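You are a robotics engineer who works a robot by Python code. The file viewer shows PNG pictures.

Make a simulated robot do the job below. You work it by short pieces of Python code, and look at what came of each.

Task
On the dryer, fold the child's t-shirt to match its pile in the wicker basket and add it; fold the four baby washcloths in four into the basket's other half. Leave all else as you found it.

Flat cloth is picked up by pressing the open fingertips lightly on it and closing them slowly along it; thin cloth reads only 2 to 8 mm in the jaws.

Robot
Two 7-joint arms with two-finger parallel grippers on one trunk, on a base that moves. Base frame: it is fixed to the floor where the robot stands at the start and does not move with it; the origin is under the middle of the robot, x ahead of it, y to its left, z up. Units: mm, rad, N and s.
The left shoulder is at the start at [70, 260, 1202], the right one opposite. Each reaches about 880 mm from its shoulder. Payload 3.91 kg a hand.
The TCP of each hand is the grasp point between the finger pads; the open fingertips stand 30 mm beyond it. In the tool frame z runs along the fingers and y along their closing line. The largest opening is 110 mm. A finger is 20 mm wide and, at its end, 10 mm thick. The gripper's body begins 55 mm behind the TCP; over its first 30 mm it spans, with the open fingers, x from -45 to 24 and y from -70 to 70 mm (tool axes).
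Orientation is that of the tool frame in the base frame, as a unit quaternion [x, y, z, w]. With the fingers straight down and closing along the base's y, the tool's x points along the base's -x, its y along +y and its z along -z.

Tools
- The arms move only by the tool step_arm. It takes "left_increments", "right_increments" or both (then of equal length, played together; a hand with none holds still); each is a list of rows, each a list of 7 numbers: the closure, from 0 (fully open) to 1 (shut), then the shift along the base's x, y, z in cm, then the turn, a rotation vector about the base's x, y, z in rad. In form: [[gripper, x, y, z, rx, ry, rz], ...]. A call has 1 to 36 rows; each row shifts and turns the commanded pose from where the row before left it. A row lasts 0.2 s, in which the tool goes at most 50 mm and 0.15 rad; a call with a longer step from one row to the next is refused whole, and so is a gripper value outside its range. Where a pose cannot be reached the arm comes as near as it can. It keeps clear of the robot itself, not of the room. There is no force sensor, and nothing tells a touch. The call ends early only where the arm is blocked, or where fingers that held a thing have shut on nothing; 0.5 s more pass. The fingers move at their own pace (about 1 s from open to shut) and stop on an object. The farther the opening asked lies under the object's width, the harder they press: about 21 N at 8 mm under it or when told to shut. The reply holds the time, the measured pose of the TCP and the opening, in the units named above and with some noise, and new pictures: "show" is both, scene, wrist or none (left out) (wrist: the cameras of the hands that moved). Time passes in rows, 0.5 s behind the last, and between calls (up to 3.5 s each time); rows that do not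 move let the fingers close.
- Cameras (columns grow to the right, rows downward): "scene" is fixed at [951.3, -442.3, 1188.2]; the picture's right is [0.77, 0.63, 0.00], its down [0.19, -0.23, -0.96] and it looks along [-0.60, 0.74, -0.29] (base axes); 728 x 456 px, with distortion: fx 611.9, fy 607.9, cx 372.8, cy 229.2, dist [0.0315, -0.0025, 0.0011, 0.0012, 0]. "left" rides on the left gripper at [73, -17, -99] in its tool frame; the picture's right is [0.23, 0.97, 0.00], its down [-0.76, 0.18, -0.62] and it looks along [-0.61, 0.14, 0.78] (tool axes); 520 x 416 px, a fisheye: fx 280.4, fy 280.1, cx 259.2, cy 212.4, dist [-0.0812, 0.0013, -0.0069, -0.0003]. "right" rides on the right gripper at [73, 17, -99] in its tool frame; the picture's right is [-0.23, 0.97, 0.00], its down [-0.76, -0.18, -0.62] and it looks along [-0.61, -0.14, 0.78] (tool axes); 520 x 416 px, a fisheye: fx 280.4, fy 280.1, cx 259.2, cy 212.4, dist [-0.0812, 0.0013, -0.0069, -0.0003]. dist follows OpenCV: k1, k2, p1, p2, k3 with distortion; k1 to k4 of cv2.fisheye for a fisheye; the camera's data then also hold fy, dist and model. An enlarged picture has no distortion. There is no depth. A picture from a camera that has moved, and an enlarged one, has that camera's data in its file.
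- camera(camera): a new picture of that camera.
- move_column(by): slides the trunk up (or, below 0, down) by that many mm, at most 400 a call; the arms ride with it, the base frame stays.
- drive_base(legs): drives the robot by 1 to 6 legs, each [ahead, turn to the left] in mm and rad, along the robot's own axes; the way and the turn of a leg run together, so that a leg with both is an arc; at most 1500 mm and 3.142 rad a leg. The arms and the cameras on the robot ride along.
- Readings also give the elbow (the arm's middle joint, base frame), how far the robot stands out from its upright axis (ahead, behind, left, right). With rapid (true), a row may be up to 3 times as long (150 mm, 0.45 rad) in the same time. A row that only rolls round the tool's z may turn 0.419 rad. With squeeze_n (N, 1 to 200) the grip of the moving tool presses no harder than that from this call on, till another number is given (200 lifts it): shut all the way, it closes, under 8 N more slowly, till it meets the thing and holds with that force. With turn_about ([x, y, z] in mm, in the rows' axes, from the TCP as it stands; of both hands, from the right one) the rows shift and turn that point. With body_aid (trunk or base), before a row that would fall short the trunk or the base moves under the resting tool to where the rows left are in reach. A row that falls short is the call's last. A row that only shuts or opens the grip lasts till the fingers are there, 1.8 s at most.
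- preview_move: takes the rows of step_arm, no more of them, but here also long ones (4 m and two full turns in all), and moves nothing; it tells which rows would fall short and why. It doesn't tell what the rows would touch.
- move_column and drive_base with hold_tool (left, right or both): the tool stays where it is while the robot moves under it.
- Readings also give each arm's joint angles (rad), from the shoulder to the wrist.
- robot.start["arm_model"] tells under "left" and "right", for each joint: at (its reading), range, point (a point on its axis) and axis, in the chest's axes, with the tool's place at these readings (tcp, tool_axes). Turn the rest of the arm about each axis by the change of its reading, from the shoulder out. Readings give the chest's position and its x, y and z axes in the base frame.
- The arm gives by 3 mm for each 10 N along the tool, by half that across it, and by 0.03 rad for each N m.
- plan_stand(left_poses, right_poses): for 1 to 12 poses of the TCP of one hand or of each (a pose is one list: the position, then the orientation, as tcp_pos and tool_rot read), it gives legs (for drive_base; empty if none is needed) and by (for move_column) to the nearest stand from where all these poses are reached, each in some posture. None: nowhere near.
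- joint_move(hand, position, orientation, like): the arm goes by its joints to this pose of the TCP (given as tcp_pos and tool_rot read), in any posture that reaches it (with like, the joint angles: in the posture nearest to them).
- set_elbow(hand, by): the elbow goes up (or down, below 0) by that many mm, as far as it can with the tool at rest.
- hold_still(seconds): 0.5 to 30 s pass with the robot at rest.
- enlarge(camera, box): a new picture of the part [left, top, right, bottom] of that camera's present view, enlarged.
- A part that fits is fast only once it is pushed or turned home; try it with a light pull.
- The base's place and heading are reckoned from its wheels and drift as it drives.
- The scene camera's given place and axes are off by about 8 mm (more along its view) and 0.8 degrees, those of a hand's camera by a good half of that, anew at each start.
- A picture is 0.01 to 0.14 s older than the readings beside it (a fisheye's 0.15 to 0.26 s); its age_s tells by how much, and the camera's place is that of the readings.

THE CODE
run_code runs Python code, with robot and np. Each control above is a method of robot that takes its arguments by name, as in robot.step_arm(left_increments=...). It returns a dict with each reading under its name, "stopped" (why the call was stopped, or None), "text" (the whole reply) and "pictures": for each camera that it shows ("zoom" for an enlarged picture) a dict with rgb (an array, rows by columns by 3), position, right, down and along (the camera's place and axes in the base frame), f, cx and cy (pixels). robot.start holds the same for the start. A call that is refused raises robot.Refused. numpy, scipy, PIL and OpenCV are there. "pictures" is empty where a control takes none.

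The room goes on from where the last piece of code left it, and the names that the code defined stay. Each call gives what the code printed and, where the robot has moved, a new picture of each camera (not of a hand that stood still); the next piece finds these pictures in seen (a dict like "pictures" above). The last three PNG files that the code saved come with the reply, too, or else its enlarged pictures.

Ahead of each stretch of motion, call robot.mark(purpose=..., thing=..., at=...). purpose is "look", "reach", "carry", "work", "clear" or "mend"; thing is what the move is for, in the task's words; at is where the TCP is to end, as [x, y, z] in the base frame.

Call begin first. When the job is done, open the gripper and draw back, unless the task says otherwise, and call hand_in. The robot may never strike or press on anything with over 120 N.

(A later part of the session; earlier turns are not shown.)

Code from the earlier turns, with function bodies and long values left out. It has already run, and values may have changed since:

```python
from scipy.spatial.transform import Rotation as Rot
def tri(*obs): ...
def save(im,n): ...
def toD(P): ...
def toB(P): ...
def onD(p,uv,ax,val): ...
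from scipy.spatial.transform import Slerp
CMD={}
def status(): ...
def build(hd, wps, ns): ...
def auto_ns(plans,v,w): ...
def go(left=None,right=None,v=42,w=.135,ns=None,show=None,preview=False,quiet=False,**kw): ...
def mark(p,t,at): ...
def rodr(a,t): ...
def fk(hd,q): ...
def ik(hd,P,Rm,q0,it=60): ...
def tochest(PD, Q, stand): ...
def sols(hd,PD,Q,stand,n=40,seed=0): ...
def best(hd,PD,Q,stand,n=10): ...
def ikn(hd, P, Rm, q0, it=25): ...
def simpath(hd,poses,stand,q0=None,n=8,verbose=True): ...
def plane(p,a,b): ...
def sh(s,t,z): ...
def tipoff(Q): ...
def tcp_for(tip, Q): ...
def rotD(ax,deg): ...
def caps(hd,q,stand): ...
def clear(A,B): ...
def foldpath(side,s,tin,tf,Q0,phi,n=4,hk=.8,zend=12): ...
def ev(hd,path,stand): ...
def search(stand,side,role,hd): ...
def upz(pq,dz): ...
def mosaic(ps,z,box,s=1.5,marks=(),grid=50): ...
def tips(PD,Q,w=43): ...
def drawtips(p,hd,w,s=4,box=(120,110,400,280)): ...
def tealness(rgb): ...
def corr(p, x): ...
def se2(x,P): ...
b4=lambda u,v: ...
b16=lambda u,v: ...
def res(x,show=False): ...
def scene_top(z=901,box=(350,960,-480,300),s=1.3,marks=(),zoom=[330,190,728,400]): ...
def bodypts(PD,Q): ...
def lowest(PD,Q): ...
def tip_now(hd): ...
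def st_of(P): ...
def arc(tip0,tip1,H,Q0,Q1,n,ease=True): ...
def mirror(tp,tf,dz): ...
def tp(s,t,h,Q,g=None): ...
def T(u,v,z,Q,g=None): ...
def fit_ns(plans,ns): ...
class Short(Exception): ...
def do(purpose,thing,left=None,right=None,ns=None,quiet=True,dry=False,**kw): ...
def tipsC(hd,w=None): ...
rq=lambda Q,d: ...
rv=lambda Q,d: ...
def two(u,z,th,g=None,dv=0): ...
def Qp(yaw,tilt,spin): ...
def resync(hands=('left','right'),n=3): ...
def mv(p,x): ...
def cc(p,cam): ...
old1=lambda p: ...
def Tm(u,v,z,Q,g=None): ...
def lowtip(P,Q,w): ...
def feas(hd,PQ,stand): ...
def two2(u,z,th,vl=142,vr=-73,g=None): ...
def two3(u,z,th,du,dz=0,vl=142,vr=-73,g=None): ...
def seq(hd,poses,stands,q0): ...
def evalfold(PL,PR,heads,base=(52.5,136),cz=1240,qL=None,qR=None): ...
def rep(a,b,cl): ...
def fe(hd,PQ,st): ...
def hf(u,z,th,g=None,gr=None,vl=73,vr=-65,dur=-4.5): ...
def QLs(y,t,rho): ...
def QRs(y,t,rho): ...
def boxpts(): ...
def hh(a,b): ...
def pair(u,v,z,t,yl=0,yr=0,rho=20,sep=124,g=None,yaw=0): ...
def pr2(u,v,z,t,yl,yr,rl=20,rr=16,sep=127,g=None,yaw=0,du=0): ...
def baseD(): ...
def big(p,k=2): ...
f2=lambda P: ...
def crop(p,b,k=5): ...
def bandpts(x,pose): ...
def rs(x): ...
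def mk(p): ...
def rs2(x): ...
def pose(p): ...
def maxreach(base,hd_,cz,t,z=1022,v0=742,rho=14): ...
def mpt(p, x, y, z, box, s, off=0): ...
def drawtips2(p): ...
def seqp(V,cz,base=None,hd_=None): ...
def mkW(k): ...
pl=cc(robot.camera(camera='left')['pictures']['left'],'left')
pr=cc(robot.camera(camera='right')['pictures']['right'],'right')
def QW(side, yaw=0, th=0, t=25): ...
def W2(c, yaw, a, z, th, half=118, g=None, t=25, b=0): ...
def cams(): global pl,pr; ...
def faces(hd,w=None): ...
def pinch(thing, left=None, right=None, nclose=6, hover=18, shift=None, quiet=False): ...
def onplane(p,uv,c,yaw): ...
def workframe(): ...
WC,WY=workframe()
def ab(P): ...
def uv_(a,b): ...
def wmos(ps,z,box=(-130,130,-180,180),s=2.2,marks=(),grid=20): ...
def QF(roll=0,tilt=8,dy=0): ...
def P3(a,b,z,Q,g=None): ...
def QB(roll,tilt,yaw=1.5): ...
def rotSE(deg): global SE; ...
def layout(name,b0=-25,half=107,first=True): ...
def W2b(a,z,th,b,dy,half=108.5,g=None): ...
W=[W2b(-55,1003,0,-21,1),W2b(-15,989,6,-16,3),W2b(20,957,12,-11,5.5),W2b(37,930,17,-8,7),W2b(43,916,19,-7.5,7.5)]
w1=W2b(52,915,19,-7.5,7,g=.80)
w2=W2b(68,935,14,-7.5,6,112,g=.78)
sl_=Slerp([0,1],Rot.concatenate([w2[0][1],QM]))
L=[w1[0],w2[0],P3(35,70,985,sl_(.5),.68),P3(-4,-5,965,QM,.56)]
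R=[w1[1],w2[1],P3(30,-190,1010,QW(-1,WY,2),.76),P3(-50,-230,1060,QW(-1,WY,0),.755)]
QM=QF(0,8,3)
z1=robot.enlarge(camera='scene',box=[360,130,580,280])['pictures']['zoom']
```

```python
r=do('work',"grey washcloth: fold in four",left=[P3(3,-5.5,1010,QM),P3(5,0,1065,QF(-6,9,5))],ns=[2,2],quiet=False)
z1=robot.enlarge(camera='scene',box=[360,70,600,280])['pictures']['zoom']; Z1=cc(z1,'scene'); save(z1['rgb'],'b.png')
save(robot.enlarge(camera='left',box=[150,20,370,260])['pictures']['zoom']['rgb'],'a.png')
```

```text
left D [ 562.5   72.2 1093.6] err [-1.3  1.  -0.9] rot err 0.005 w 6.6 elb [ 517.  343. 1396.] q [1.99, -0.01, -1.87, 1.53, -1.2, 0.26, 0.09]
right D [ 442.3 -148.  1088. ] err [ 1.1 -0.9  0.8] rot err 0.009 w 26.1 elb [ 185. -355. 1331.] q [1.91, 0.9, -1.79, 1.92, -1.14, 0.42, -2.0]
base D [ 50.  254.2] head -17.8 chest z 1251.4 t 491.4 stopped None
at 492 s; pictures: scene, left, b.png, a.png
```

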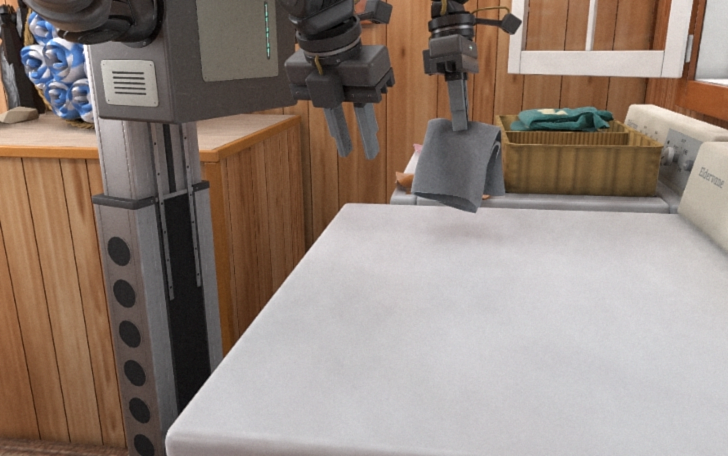

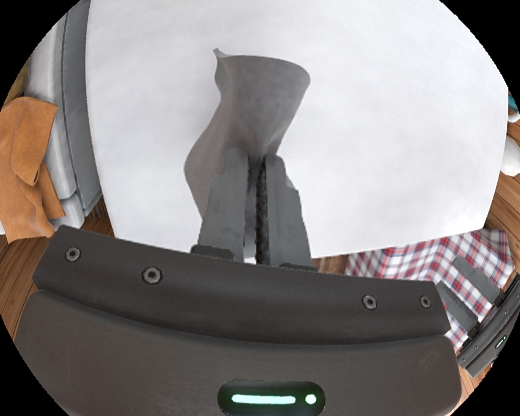

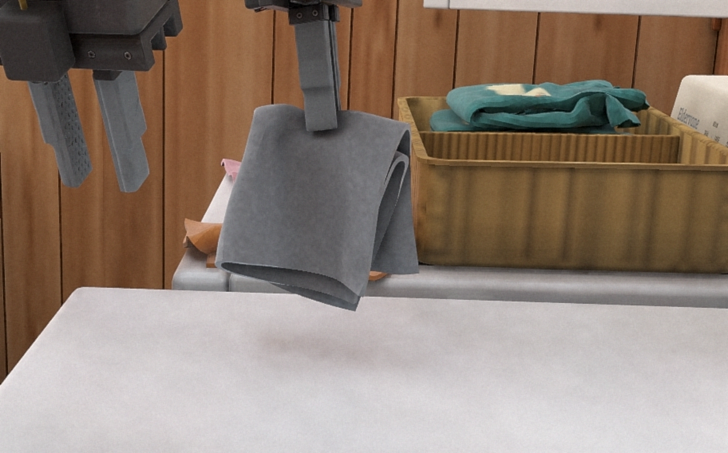

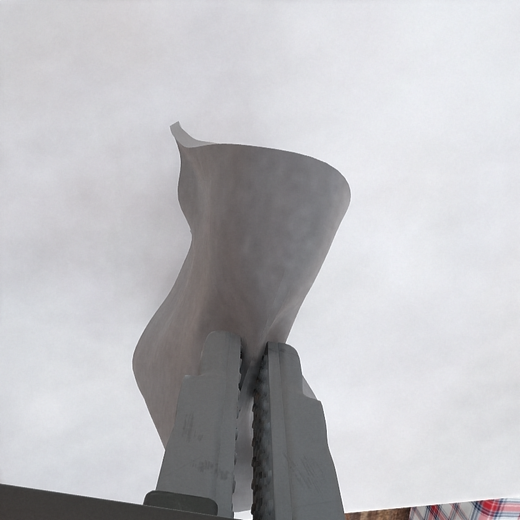

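```python
ZLz=cc(robot.enlarge(camera='left',box=[150,20,370,260])['pictures']['zoom'],'left')
ZRw=cc(robot.enlarge(camera='right',box=[0,0,200,416])['pictures']['zoom'],'right'); save(big(ZRw,1.6),'a.png')
X1,e=tri((ZLz,[177,124]),(Z1,[418,273])); print('left far',ab(toD(X1)).round(),toD(X1)[2],e)
for nm,px in[('left bulge',[133,365]),('right',[320,400]),('rightfar',[351,195])]: print(nm,[ab(onD(ZLz,[px],2,z_)).round().tolist() for z_ in(950,1000,1050)])
for nm,px in[('right near corner',[217,262]),('right far corner',[357,308])]:
    for v_ in(0,30,60): P=onD(Z1,[px],1,v_); print(nm,v_,ab(P).round(),P[0,2].round())
```

```text
left far [[67. 40.]] 953.8000000000002 [1.4, 1.4]
left bulge [[[-53.0, 39.0]], [[-32.0, 38.0]], [[-11.0, 36.0]]]
right [[[-47.0, -76.0]], [[-27.0, -54.0]], [[-8.0, -33.0]]]
rightfar [[[64.0, -49.0]], [[61.0, -32.0]], [[59.0, -16.0]]]
right near corner 0 [[-38. -84.]] 977.0
right near corner 30 [[-50. -57.]] 970.0
right near corner 60 [[-62. -29.]] 963.0
right far corner 0 [[ 53. -55.]] 949.0
right far corner 30 [[ 44. -26.]] 941.0
right far corner 60 [[35.  2.]] 933.0
at 493 s; pictures: a.png
```

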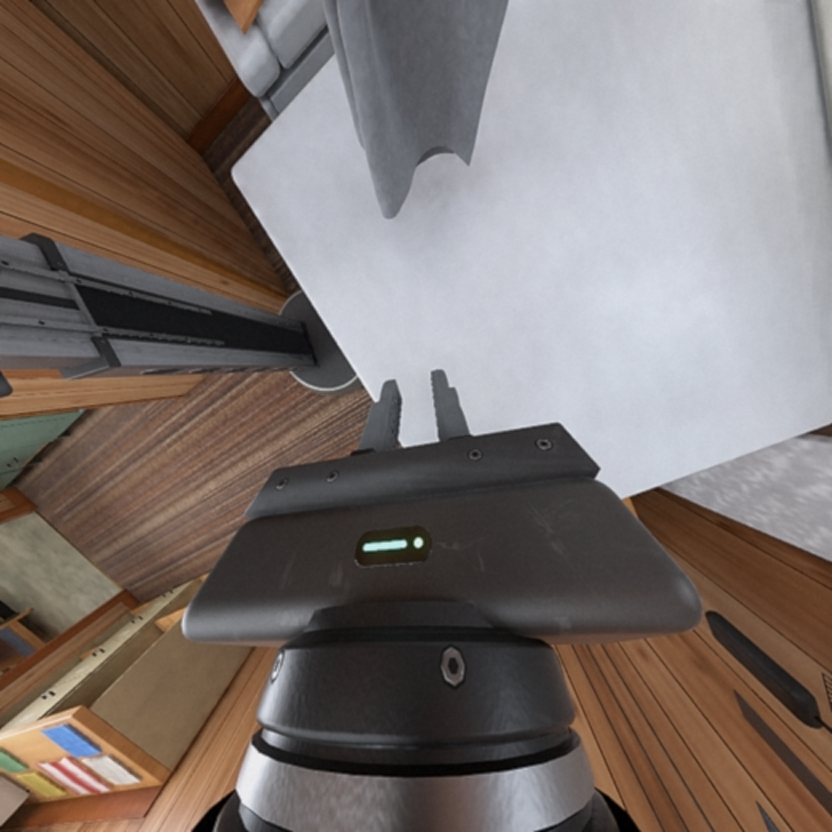

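```python
for nm,a,b in[('right near',[390/1.6,218/1.6],[217,262]),('right far',[469/1.6,165/1.6],[357,308])]:
    X1,e=tri((ZRw,a),(Z1,b)); print(nm,ab(toD(X1)).round(),toD(X1)[2].round(),e)
print(ab(tip_now('left')),tip_now('left')[2])
```

```text
right near [[-47. -66.]] 973.0 [0.6, 0.6]
right far [[ 44. -25.]] 941.0 [0.3, 0.3]
[[-2.9 -0.8]] 1063.755379994619
at 493 s; pictures: none, as the robot has not moved
```

```python
st=(*baseD(),1251)
print([round(fe('left',Tm(u,v,z,QB(r_,9,0)),st),2) for u,v,z,r_ in[(728,500,1140,30),(728,525,1035,35),(728,450,985,22),(728,405,936,4)]])
L=[Tm(620,240,1135,QB(2,9,-6)),Tm(728,490,1150,QB(32,9,0))]
r=do('carry',"folded grey washcloth to the basket's empty half",left=L,quiet=False)
cams()
ZLz=cc(robot.enlarge(camera='left',box=[0,0,200,416])['pictures']['zoom'],'left'); save(big(ZLz,1.6),'a.png')
z1=robot.enlarge(camera='scene',box=[470,20,700,210])['pictures']['zoom']; Z1=cc(z1,'scene'); save(drawtips2(Z1),'b.png')
```

```text
[np.float64(0.01), np.float64(0.02), np.float64(0.16), np.float64(0.35)]
left D [ 722.6  474.1 1174.5] err [-0.7 -0.2 -0.6] rot err 0.003 w 6.2 elb [ 503.  481. 1470.] q [2.28, 0.3, -2.58, 1.46, -1.43, 0.4, -0.53]
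right D [ 442.2 -147.8 1088.1] err [ 1.  -0.7  0.9] rot err 0.008 w 26.1 elb [ 185. -355. 1330.] q [1.91, 0.9, -1.79, 1.92, -1.15, 0.42, -2.0]
base D [ 50.  254.2] head -17.8 chest z 1250.5 t 496.8 stopped None
at 497 s; pictures: scene, left, a.png, b.png
```

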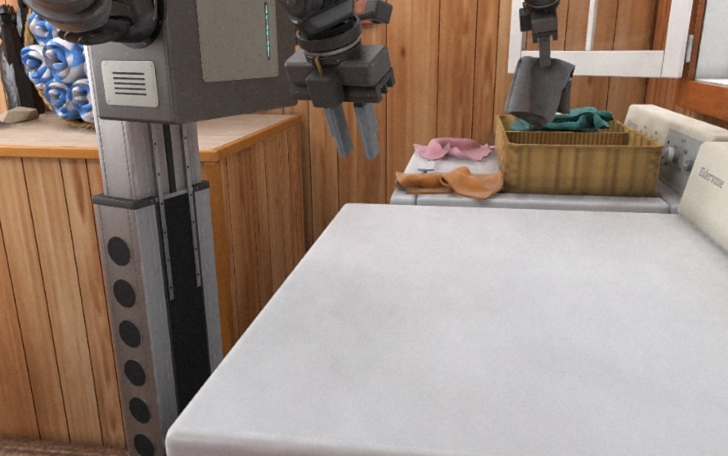

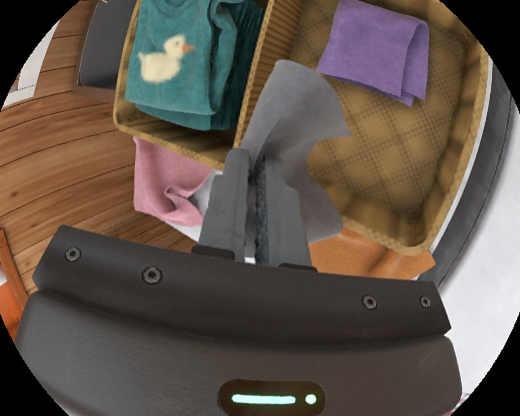

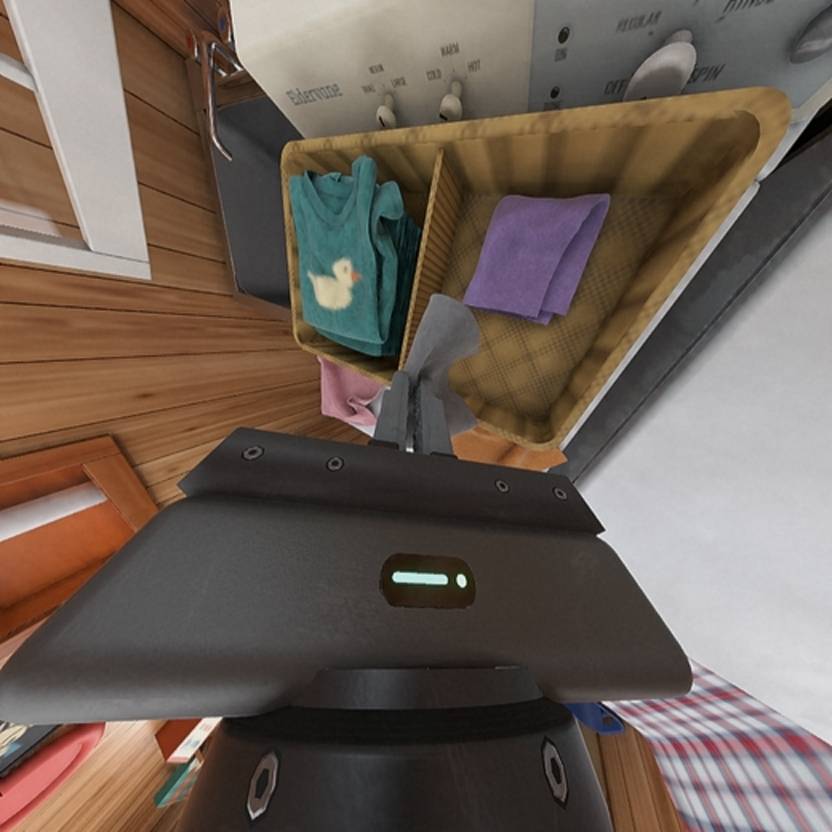

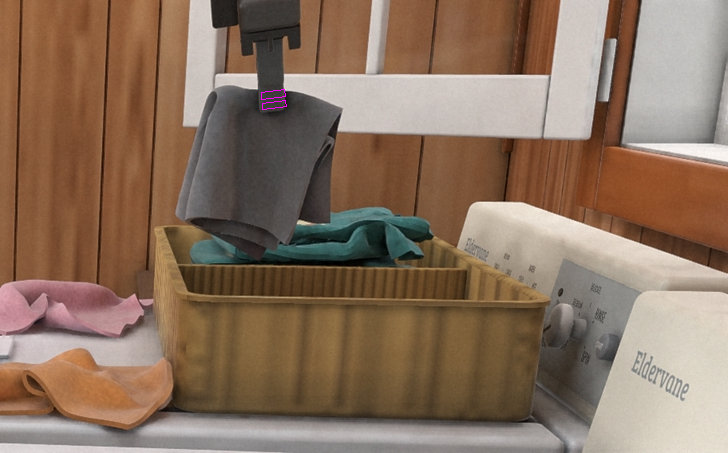

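```python
status()
cams()
z1=robot.enlarge(camera='scene',box=[330,60,620,280])['pictures']['zoom']; save(z1['rgb'],'a.png')
save(np.hstack([big(pl,1.6),big(pr,1.6)]),'b.png')
ps=robot.camera(camera='scene')['pictures']['scene']; save(big(ps,1.6),'c.png')
```

```text
left D [ 722.6  474.1 1174.5] err [-0.7 -0.2 -0.6] rot err 0.003 w 6.2 elb [ 503.  481. 1470.] q [2.28, 0.3, -2.58, 1.46, -1.43, 0.4, -0.53]
right D [ 442.2 -147.8 1088.1] err [ 1.  -0.7  0.9] rot err 0.008 w 26.1 elb [ 185. -355. 1330.] q [1.91, 0.9, -1.79, 1.92, -1.15, 0.42, -2.0]
base D [ 50.  254.2] head -17.8 chest z 1250.5 t 496.8 stopped None
at 500 s; pictures: a.png, b.png, c.png
```

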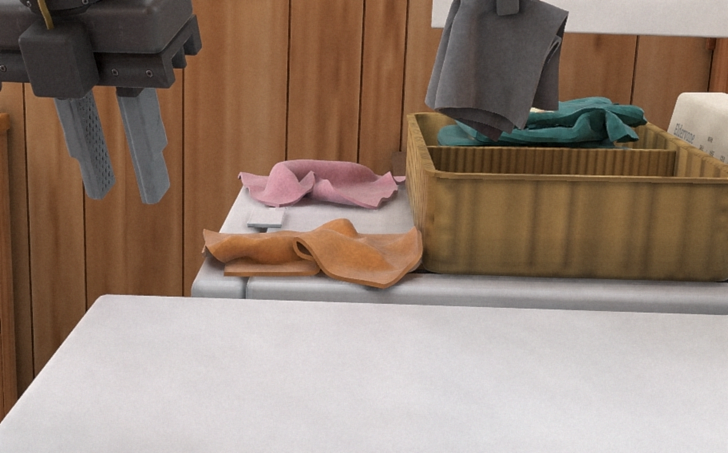

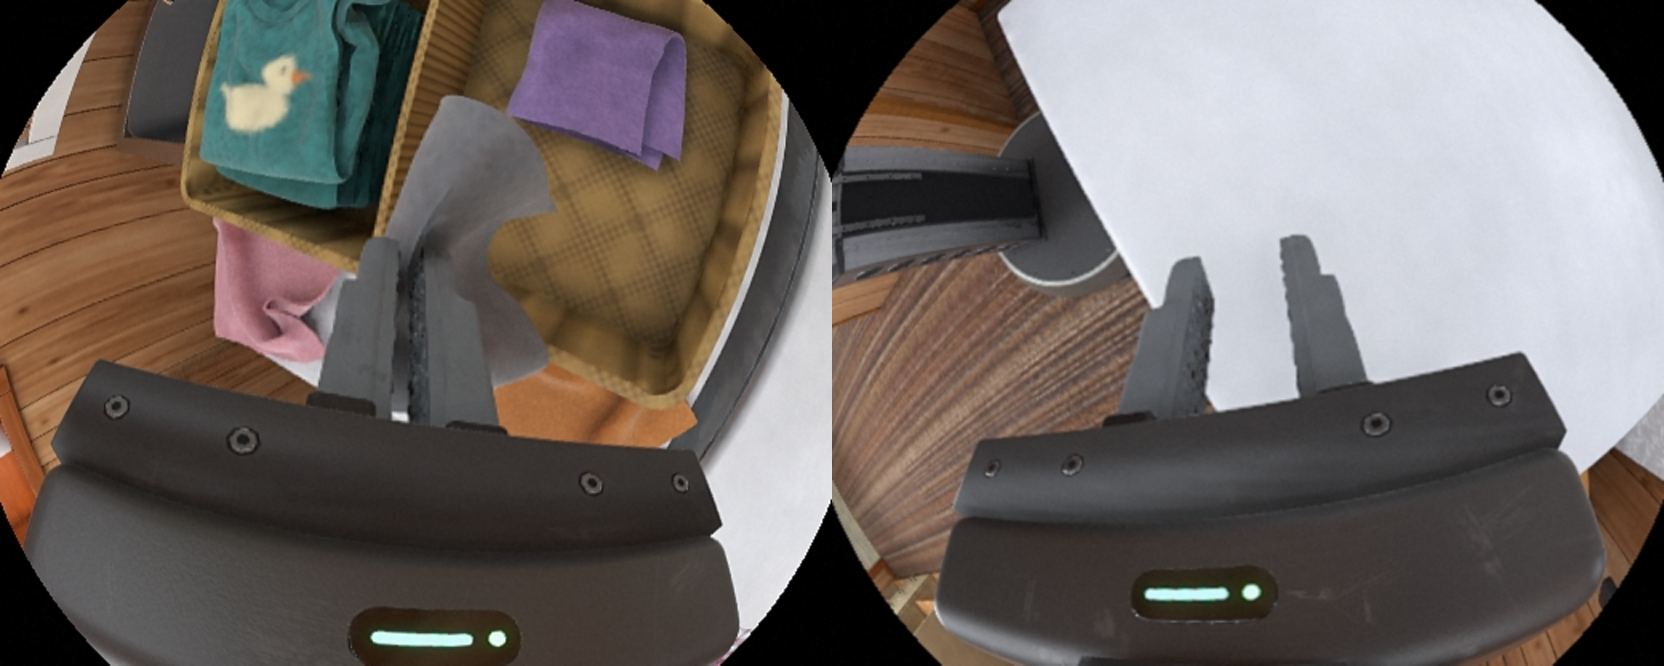

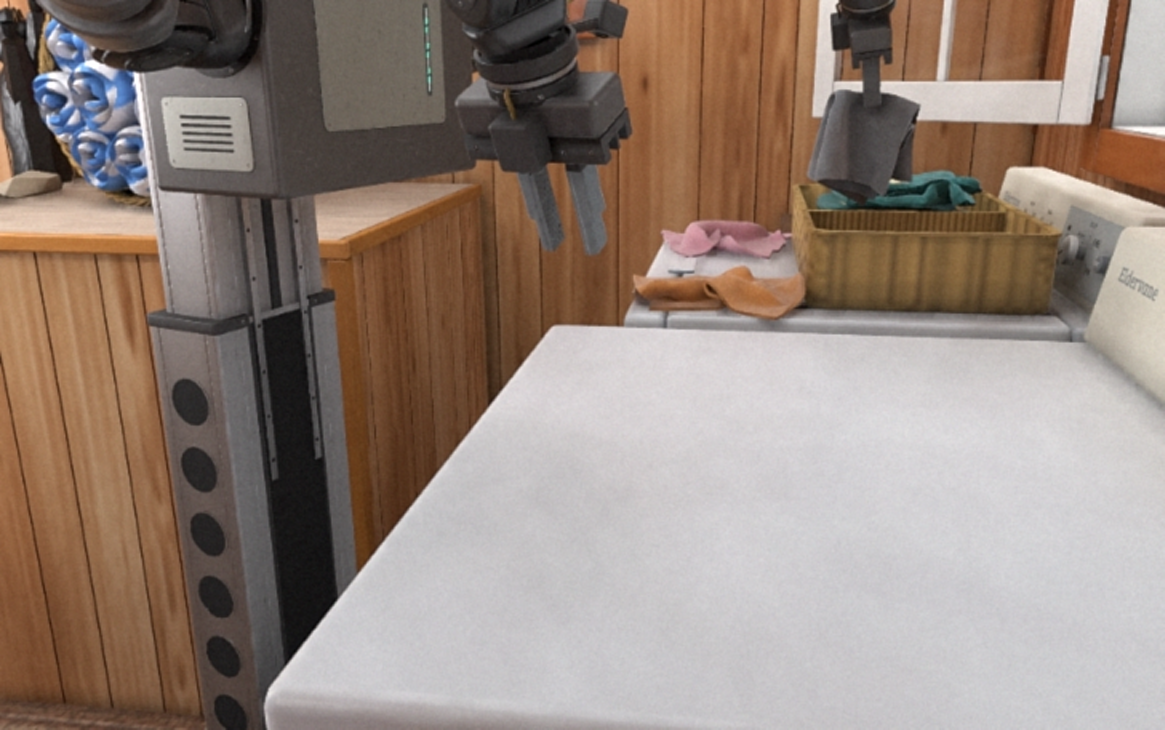

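```python
W=[Tm(744,500,1112,QB(32,9,0)),Tm(745,514,1046,QB(32,9,0))]
print([round(lowest(*w[:2])) for w in W])
r=do('carry',"grey washcloth: into the basket's empty half",left=W,ns=[3,4],quiet=False)
cams()
z1=robot.enlarge(camera='scene',box=[440,60,700,240])['pictures']['zoom']; save(z1['rgb'],'a.png')
save(big(pl,2),'b.png')
```

```text
[1140, 1074]
left D [ 739.6  498.8 1070.2] err [-0.7  0.5 -0.9] rot err 0.004 w 6.2 elb [ 539.  498. 1405.] q [2.09, 0.38, -2.57, 1.46, -1.33, 0.23, -0.46]
right D [ 442.4 -147.6 1088.1] err [ 1.3 -0.5  0.9] rot err 0.011 w 26.1 elb [ 185. -355. 1330.] q [1.91, 0.9, -1.79, 1.92, -1.15, 0.42, -2.0]
base D [ 50.  254.2] head -17.8 chest z 1250.5 t 502.2 stopped None
at 502 s; pictures: scene, left, a.png, b.png
```

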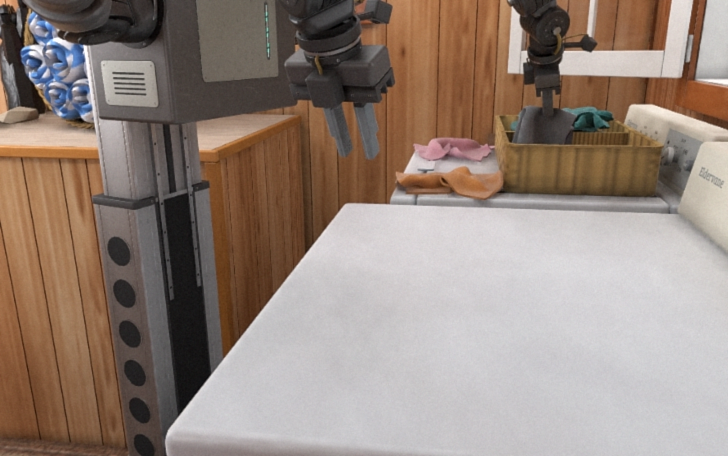

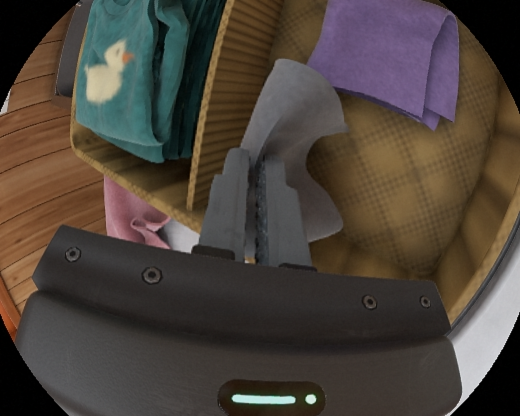

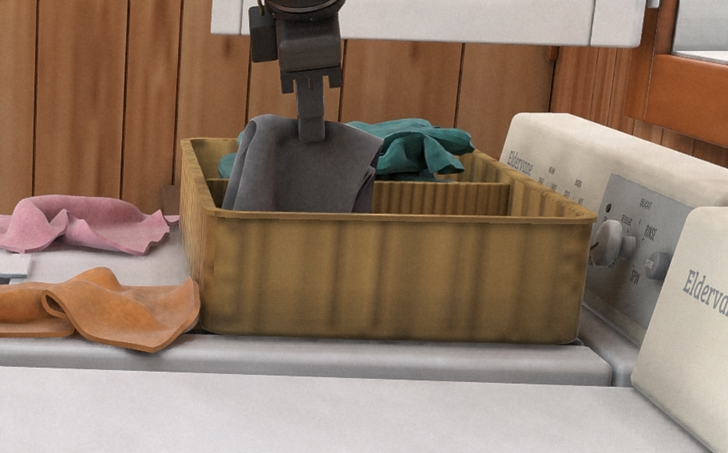

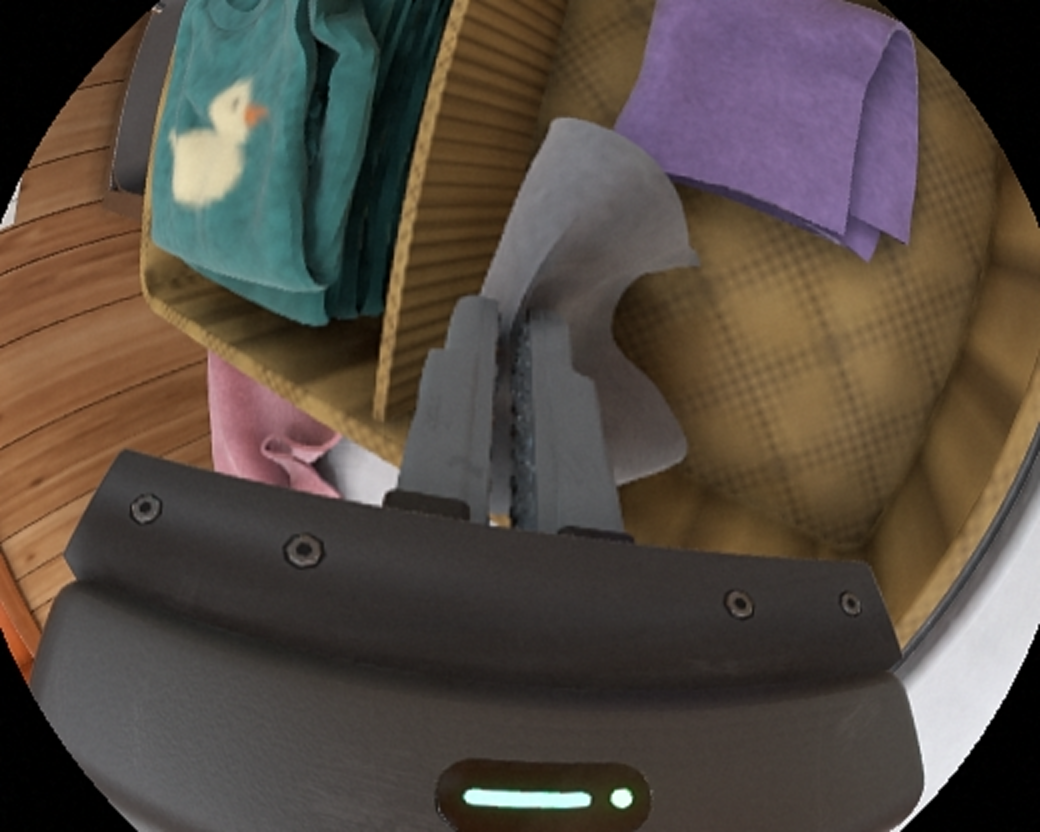

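```python
W=[Tm(745,526,1032,QB(32,9,0)),Tm(745,503,1016,QB(31,9,0)),Tm(744,466,1002,QB(28,9,0))]
print([round(lowest(*w[:2])) for w in W])
r=do('carry',"grey washcloth: lay it on the basket's floor",left=W,ns=[2,2,3],quiet=False)
cams()
z1=robot.enlarge(camera='scene',box=[440,60,700,240])['pictures']['zoom']; save(z1['rgb'],'a.png')
save(big(pl,2),'b.png')
```

```text
[1060, 1046, 1037]
left D [ 738.   452.7 1027.9] err [-1.3  0.6 -0.3] rot err 0.005 w 6.2 elb [ 551.  478. 1377.] q [1.99, 0.34, -2.5, 1.43, -1.29, 0.21, -0.37]
right D [ 442.4 -148.  1088. ] err [ 1.2 -0.9  0.8] rot err 0.008 w 26.1 elb [ 185. -355. 1330.] q [1.91, 0.9, -1.79, 1.92, -1.15, 0.42, -2.0]
base D [ 50.  254.2] head -17.8 chest z 1250.5 t 504.6 stopped None
at 505 s; pictures: scene, left, a.png, b.png
```

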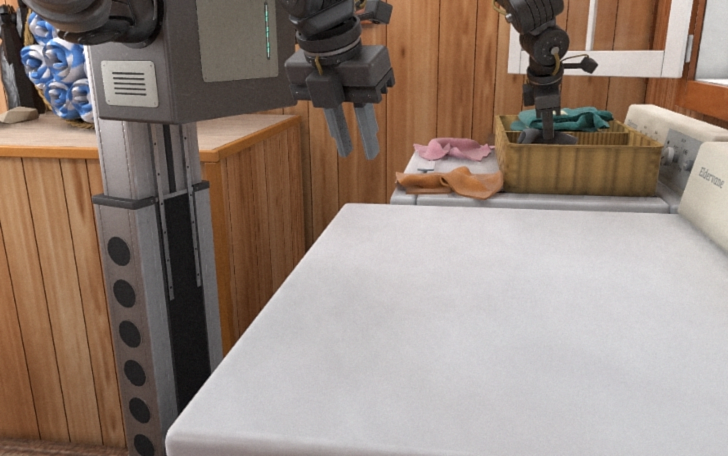

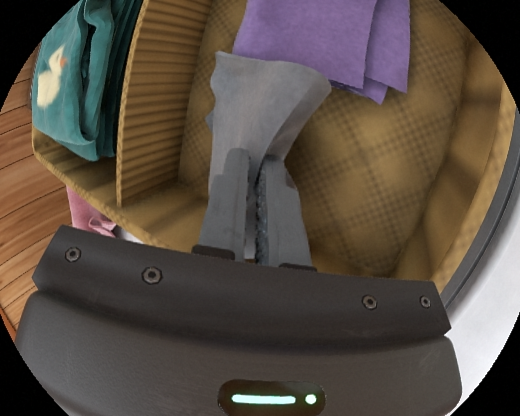

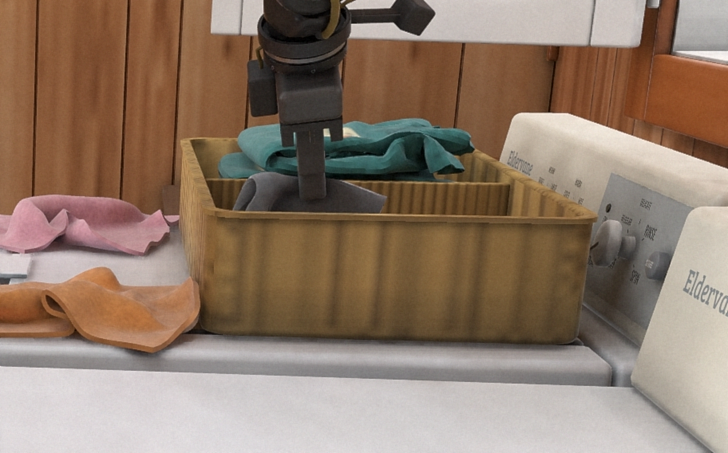

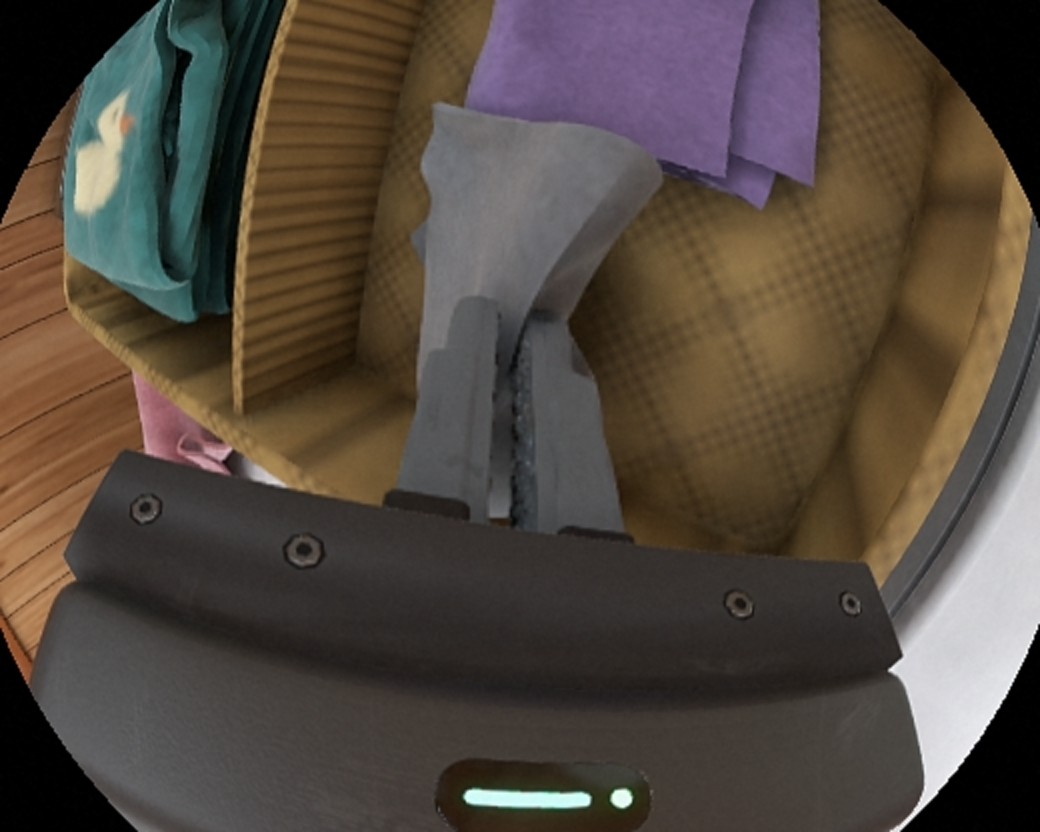

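```python
print(onD(pl,[[217,52],[207,118]],2,925).round())
W=[Tm(743,440,978,QB(21,9,0)),Tm(742,419,951,QB(12,9,0)),Tm(741,405,936,QB(5,9,0))]
print([round(lowest(*w[:2])) for w in W])
r=do('carry',"grey washcloth: lay it on the basket's floor",left=W,ns=[2,2,2],quiet=False)
cams()
z1=robot.enlarge(camera='scene',box=[440,60,700,240])['pictures']['zoom']; save(z1['rgb'],'a.png')
save(big(pl,2),'b.png'); save(mosaic([pl],920,(640,950,340,620),2.2,marks=faces('left',6)),'c.png')
```

```text
[[805. 557. 925.]
 [744. 553. 925.]]
[1025, 1012, 1007]
left D [735.3 403.6 965.4] err [-1.   1.1 -0.1] rot err 0.005 w 5.9 elb [ 559.  551. 1321.] q [1.84, 0.56, -2.22, 1.47, -1.12, 0.1, -0.36]
right D [ 442.4 -147.1 1088.4] err [1.2 0.  1.2] rot err 0.009 w 26.1 elb [ 185. -355. 1330.] q [1.91, 0.9, -1.79, 1.92, -1.15, 0.42, -2.0]
base D [ 50.  254.2] head -17.8 chest z 1250.3 t 506.5 stopped None
at 507 s; pictures: scene, left, a.png, b.png, c.png
```

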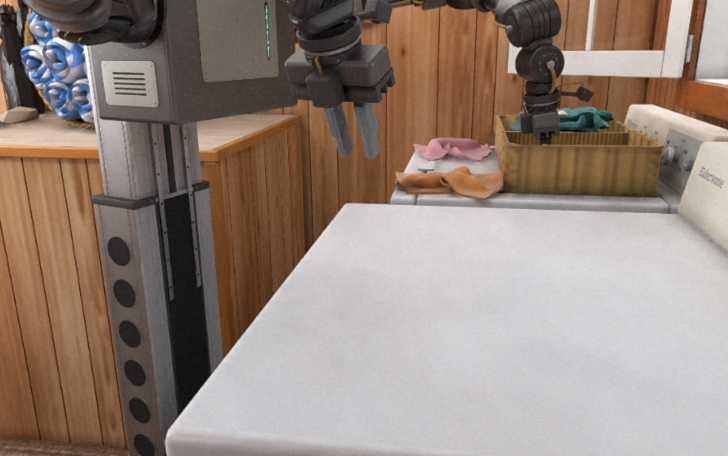

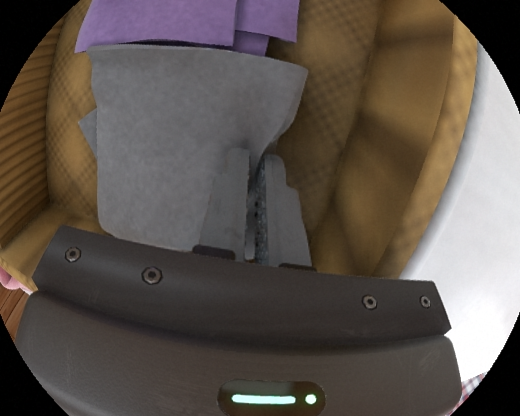

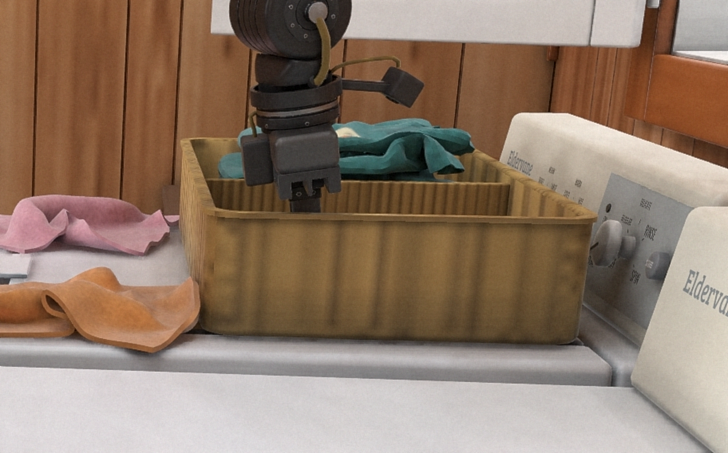

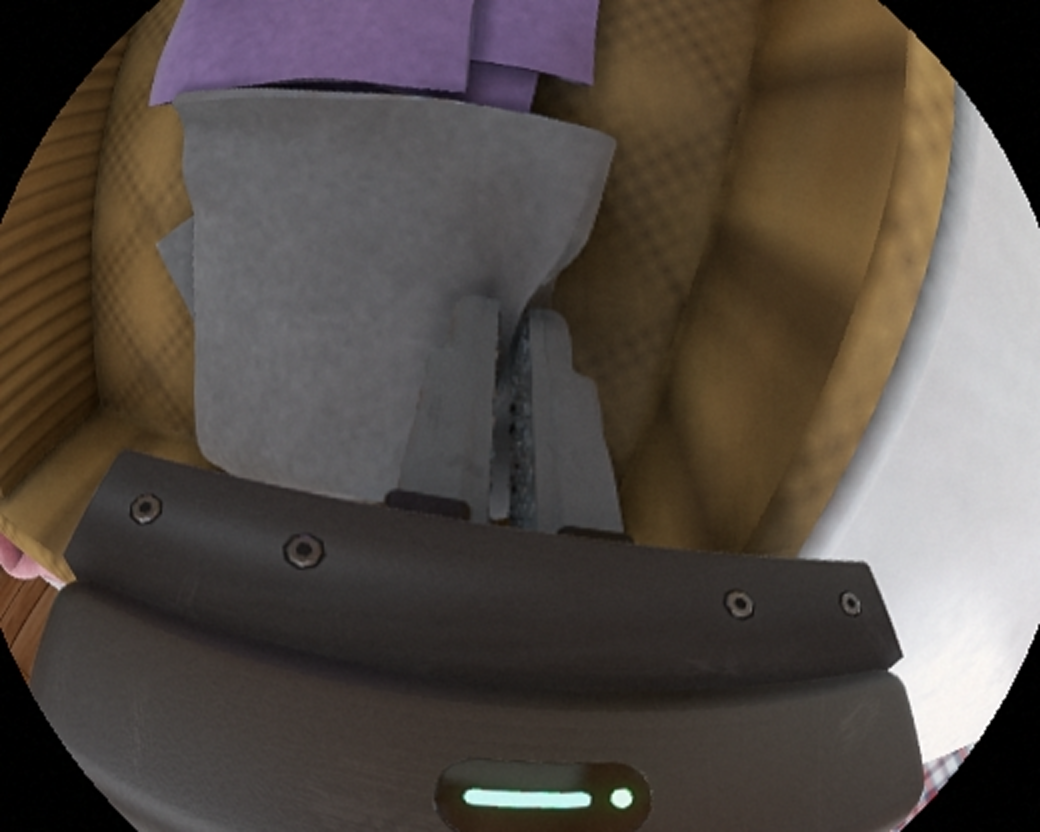

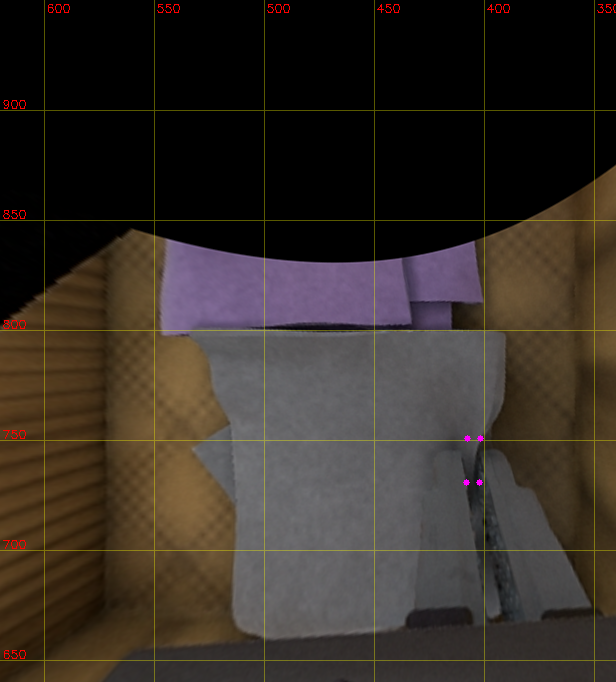

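```python
z=robot.enlarge(camera='left',box=[50,20,210,200])['pictures']['zoom']; 
g_=lambda im,a=1.7: np.clip(im.astype(float)*a,0,255).astype(np.uint8)
save(g_(z['rgb']),'a.png')
z2=robot.enlarge(camera='left',box=[170,10,350,200])['pictures']['zoom']; save(g_(z2['rgb']),'b.png')
z1=robot.enlarge(camera='left',box=[40,140,280,290])['pictures']['zoom']; save(g_(z1['rgb']),'c.png')
```

```text
at 507 s; pictures: a.png, b.png, c.png
```

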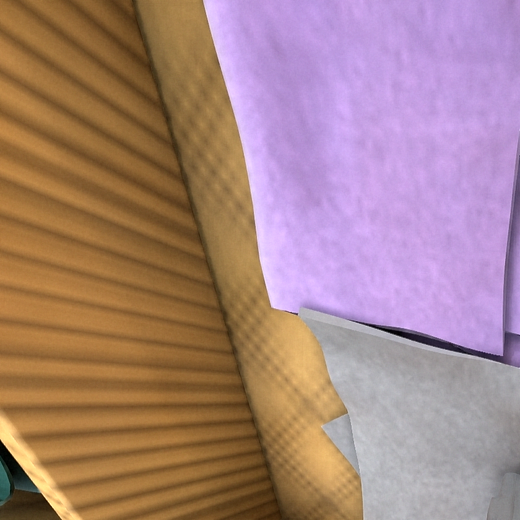

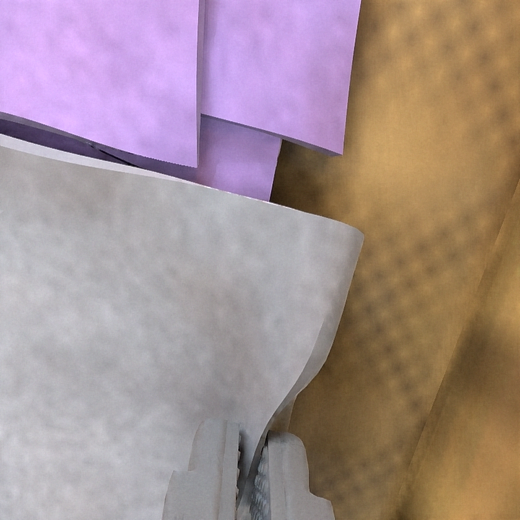

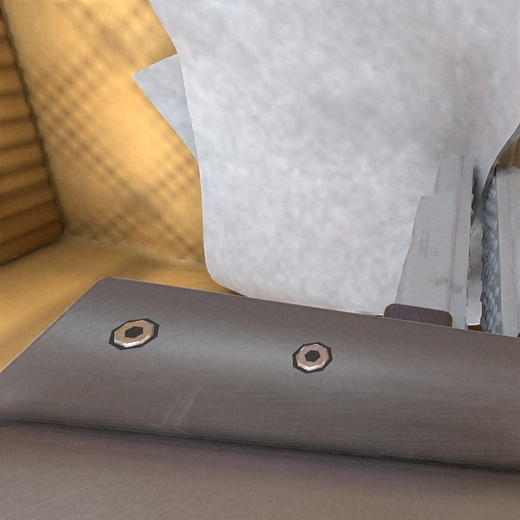

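```python
pl0=pl
W=[Tm(741,404,935,QB(4,9,0),.76),Tm(742,401,962,QB(4,9,0),.74),Tm(800,450,1005,QB(0,9,0),.6),Tm(850,490,1000,QB(-4,8,0),.45)]
print([round(lowest(*w[:2])) for w in W])
r=do('clear',"grey washcloth",left=W,ns=[3,2,3,3],quiet=False)
cams()
save(g_(big(pl,2),1.4),'b.png'); save(g_(mosaic([pl],920,(640,950,340,620),2.2),1.4),'c.png')
z=robot.enlarge(camera='left',box=[170,100,400,300])['pictures']['zoom']; save(g_(z['rgb'],1.4),'a.png')
```

```text
[1007, 1034, 1082, 1073]
left D [ 844.2  492.8 1029.9] err [-1.6  0.7  0.3] rot err 0.002 w 60.8 elb [ 563.  540. 1311.] q [1.8, 0.53, -2.24, 0.73, -1.17, 0.53, -0.97]
right D [ 441.8 -147.5 1088.4] err [ 0.6 -0.4  1.2] rot err 0.008 w 26.1 elb [ 185. -355. 1331.] q [1.91, 0.9, -1.79, 1.92, -1.14, 0.41, -2.0]
base D [ 50.  254.2] head -17.8 chest z 1252.3 t 509.4 stopped None
at 509 s; pictures: scene, left, b.png, c.png, a.png
```

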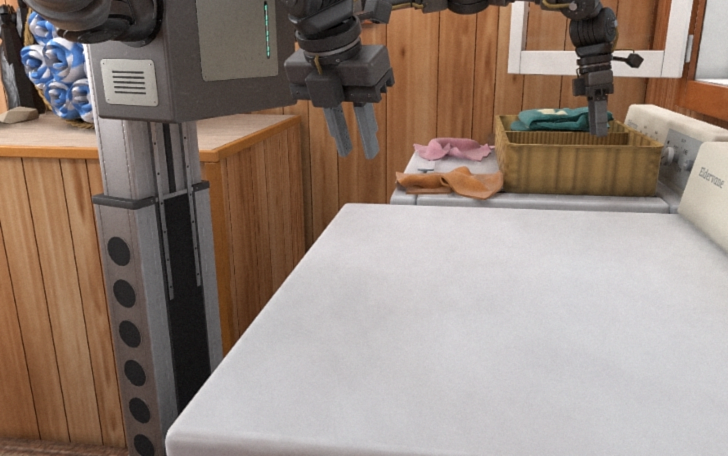

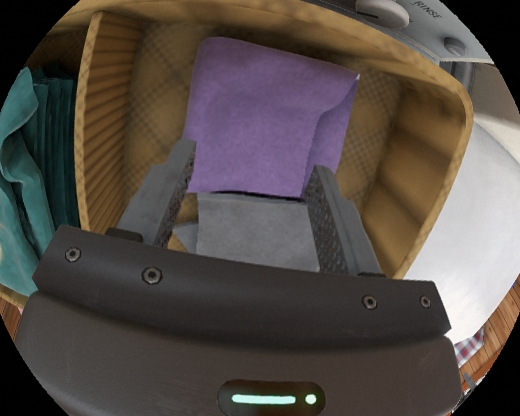

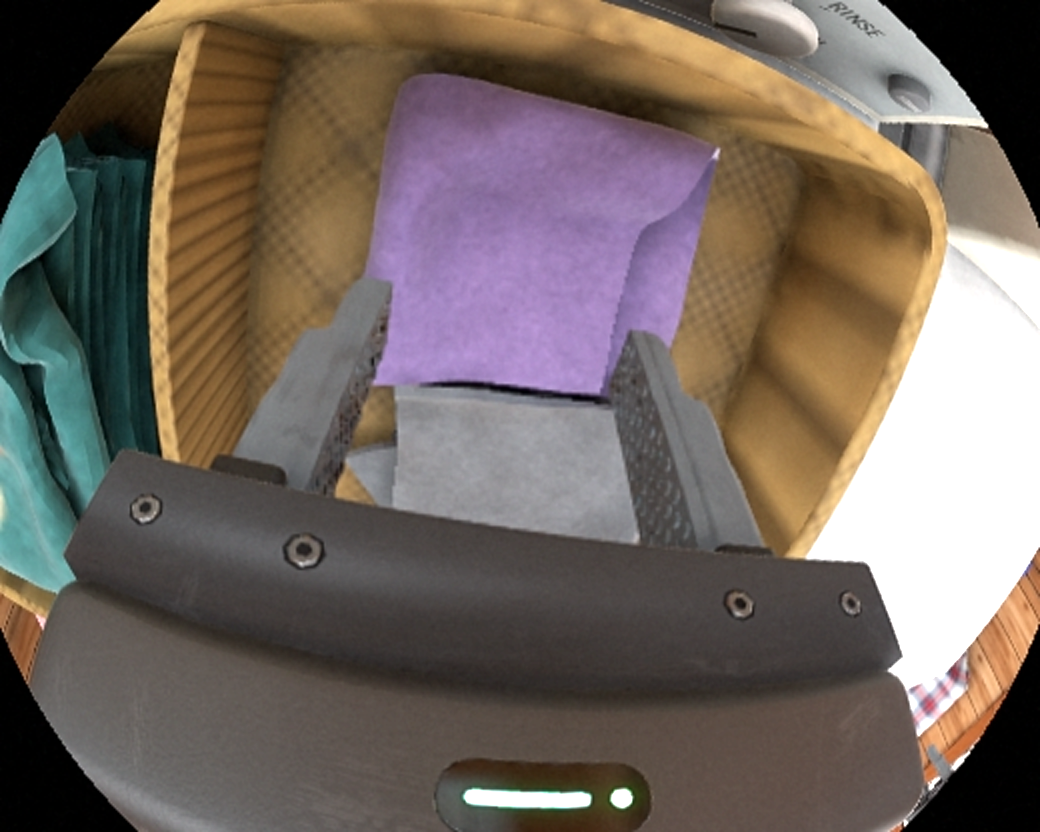

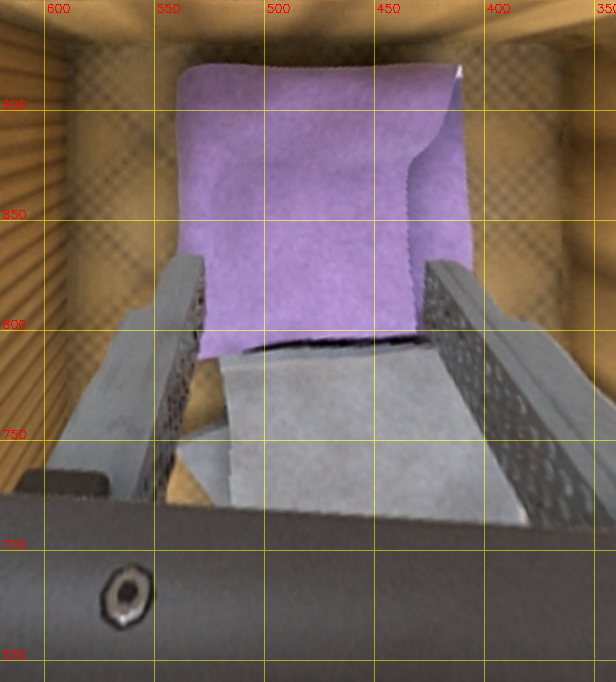

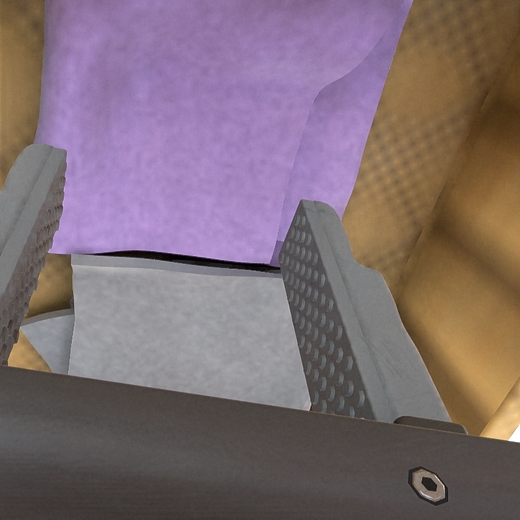

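```python
for nm,a,b in [('top far-left',(88,48.5),(197,193)),('protruding',(78.5,122),(172,229)),('purple near-left',(75,52),(187.5,192.5)),('purple top near-right',(233,46),(301.5,197))]:
    X,e=tri((pl0,a),(pl,b)); print(nm,toD(X).round(),e)
z=robot.enlarge(camera='left',box=[160,170,260,260])['pictures']['zoom']; save(g_(z['rgb'],1.8),'a.png')
z=robot.enlarge(camera='left',box=[230,170,330,280])['pictures']['zoom']; save(g_(z['rgb'],1.8),'b.png')
```

```text
top far-left [798. 519. 937.] [1.1, 1.1]
protruding [742. 540. 912.] [1.9, 1.9]
purple near-left [797. 527. 940.] [0.1, 0.1]
purple top near-right [802. 432. 927.] [0.2, 0.2]
at 509 s; pictures: a.png, b.png
```

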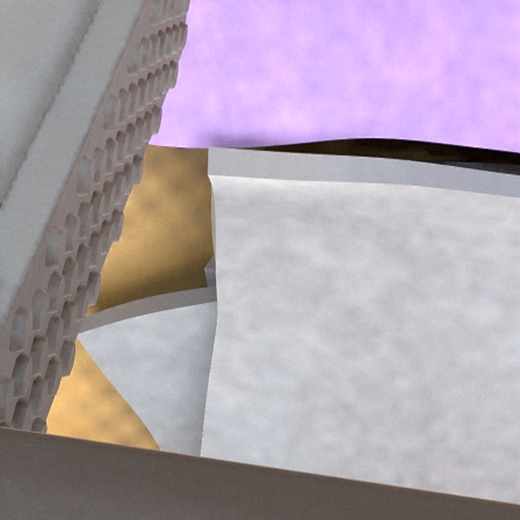

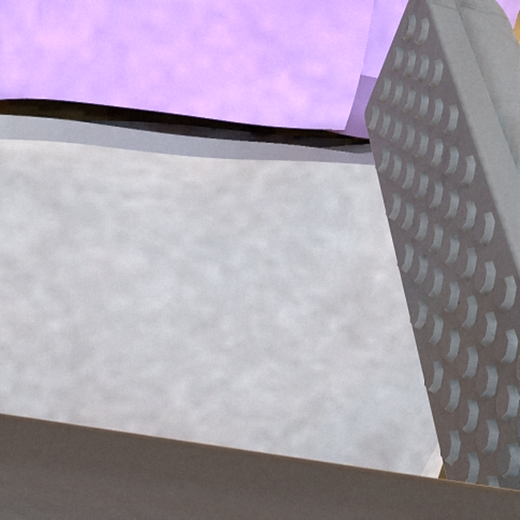

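```python
z1=robot.enlarge(camera='scene',box=[385,140,515,210])['pictures']['zoom']; save(z1['rgb'],'a.png')
V=[W2((447,415),10,0,1000,-5,100,.755),W2((447,415),10,0,904,-5,85,.755),W2((447,415),10,10,1050,0,107,1.),W2((500,430),15,20,1205,0,107,1.)]
for h in (12,18,24): 
    print(h); seqp(V,1251,hd_=h)
```

```text
12
L err [0 0 0 0] mar [0.2 0.2 0.3 0.3] | R err [0 0 0 0] mar [0.3 0.3 0.3 0.4] | clr [126  96 140 140]
  hh [141, 111, 155, 155] low [1052, 956, 1108, 1263]
18
L err [0 0 0 0] mar [0.3 0.3 0.4 0.4] | R err [0 0 0 0] mar [0.2 0.2 0.2 0.3] | clr [126  96 140 140]
  hh [141, 111, 155, 155] low [1052, 956, 1108, 1263]
24
L err [0 0 0 0] mar [0.4 0.4 0.5 0.5] | R err [0 0 0 0] mar [0.1 0.1 0.1 0.2] | clr [126  96 140 140]
  hh [141, 111, 155, 155] low [1052, 956, 1108, 1263]
at 509 s; pictures: a.png
```

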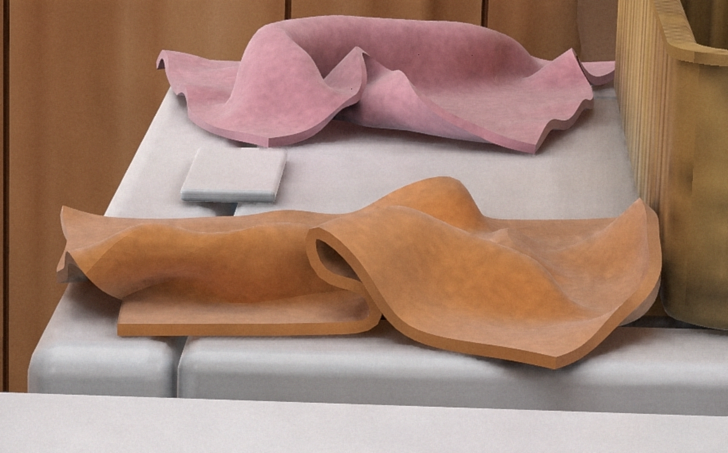

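```python
def preturn(w,deg):
    u,v,_=baseD(); R=Rot.from_euler('z',np.radians(-deg)); p=np.array(w[0],float)-[u,v,0]
    return (R.apply(p)+[u,v,0],R*w[1],w[2])
dturn=16-baseD()[2]
tg=W2((450,415),10,0,1000,-5,100,.755)
L,R_=preturn(tg[0],dturn),preturn(tg[1],dturn)
print(L[0].round(),R_[0].round(),toD(CMD['right'][0]).round())
Qm=Slerp([0,1],Rot.concatenate([CMD['left'][1],L[1]]))
WL=[Tm(800,470,1050,Qm(.1),.6),Tm(650,350,1060,Qm(.55),.755),L]
P0=toD(CMD['right'][0]); Sr=Slerp([0,1],Rot.concatenate([CMD['right'][1],R_[1]]))
WR=[(P0+(R_[0]-P0)*f,Sr(f),.755) for f in(.15,.55,1.)]
do('reach','orange washcloth',left=WL,right=WR,dry=True)
print([round(hh(a,b)) for a,b in zip(WL,WR)],[round(lowest(*w[:2])) for w in WL])
seqp(list(zip(WL,WR)),1251);
```

```text
[ 515.  270. 1027.] [ 424.   63. 1027.] [ 441. -147. 1087.]
16 every row is in reach
[565, 349, 141] [1120, 1120, 1052]
L err [0 0 0] mar [0.3 0.4 0.3] | R err [0 0 0] mar [0.4 0.3 0.2] | clr [400 356 126]
  hh [565, 349, 141] low [1108, 1082, 1052]
at 509 s; pictures: scene
```

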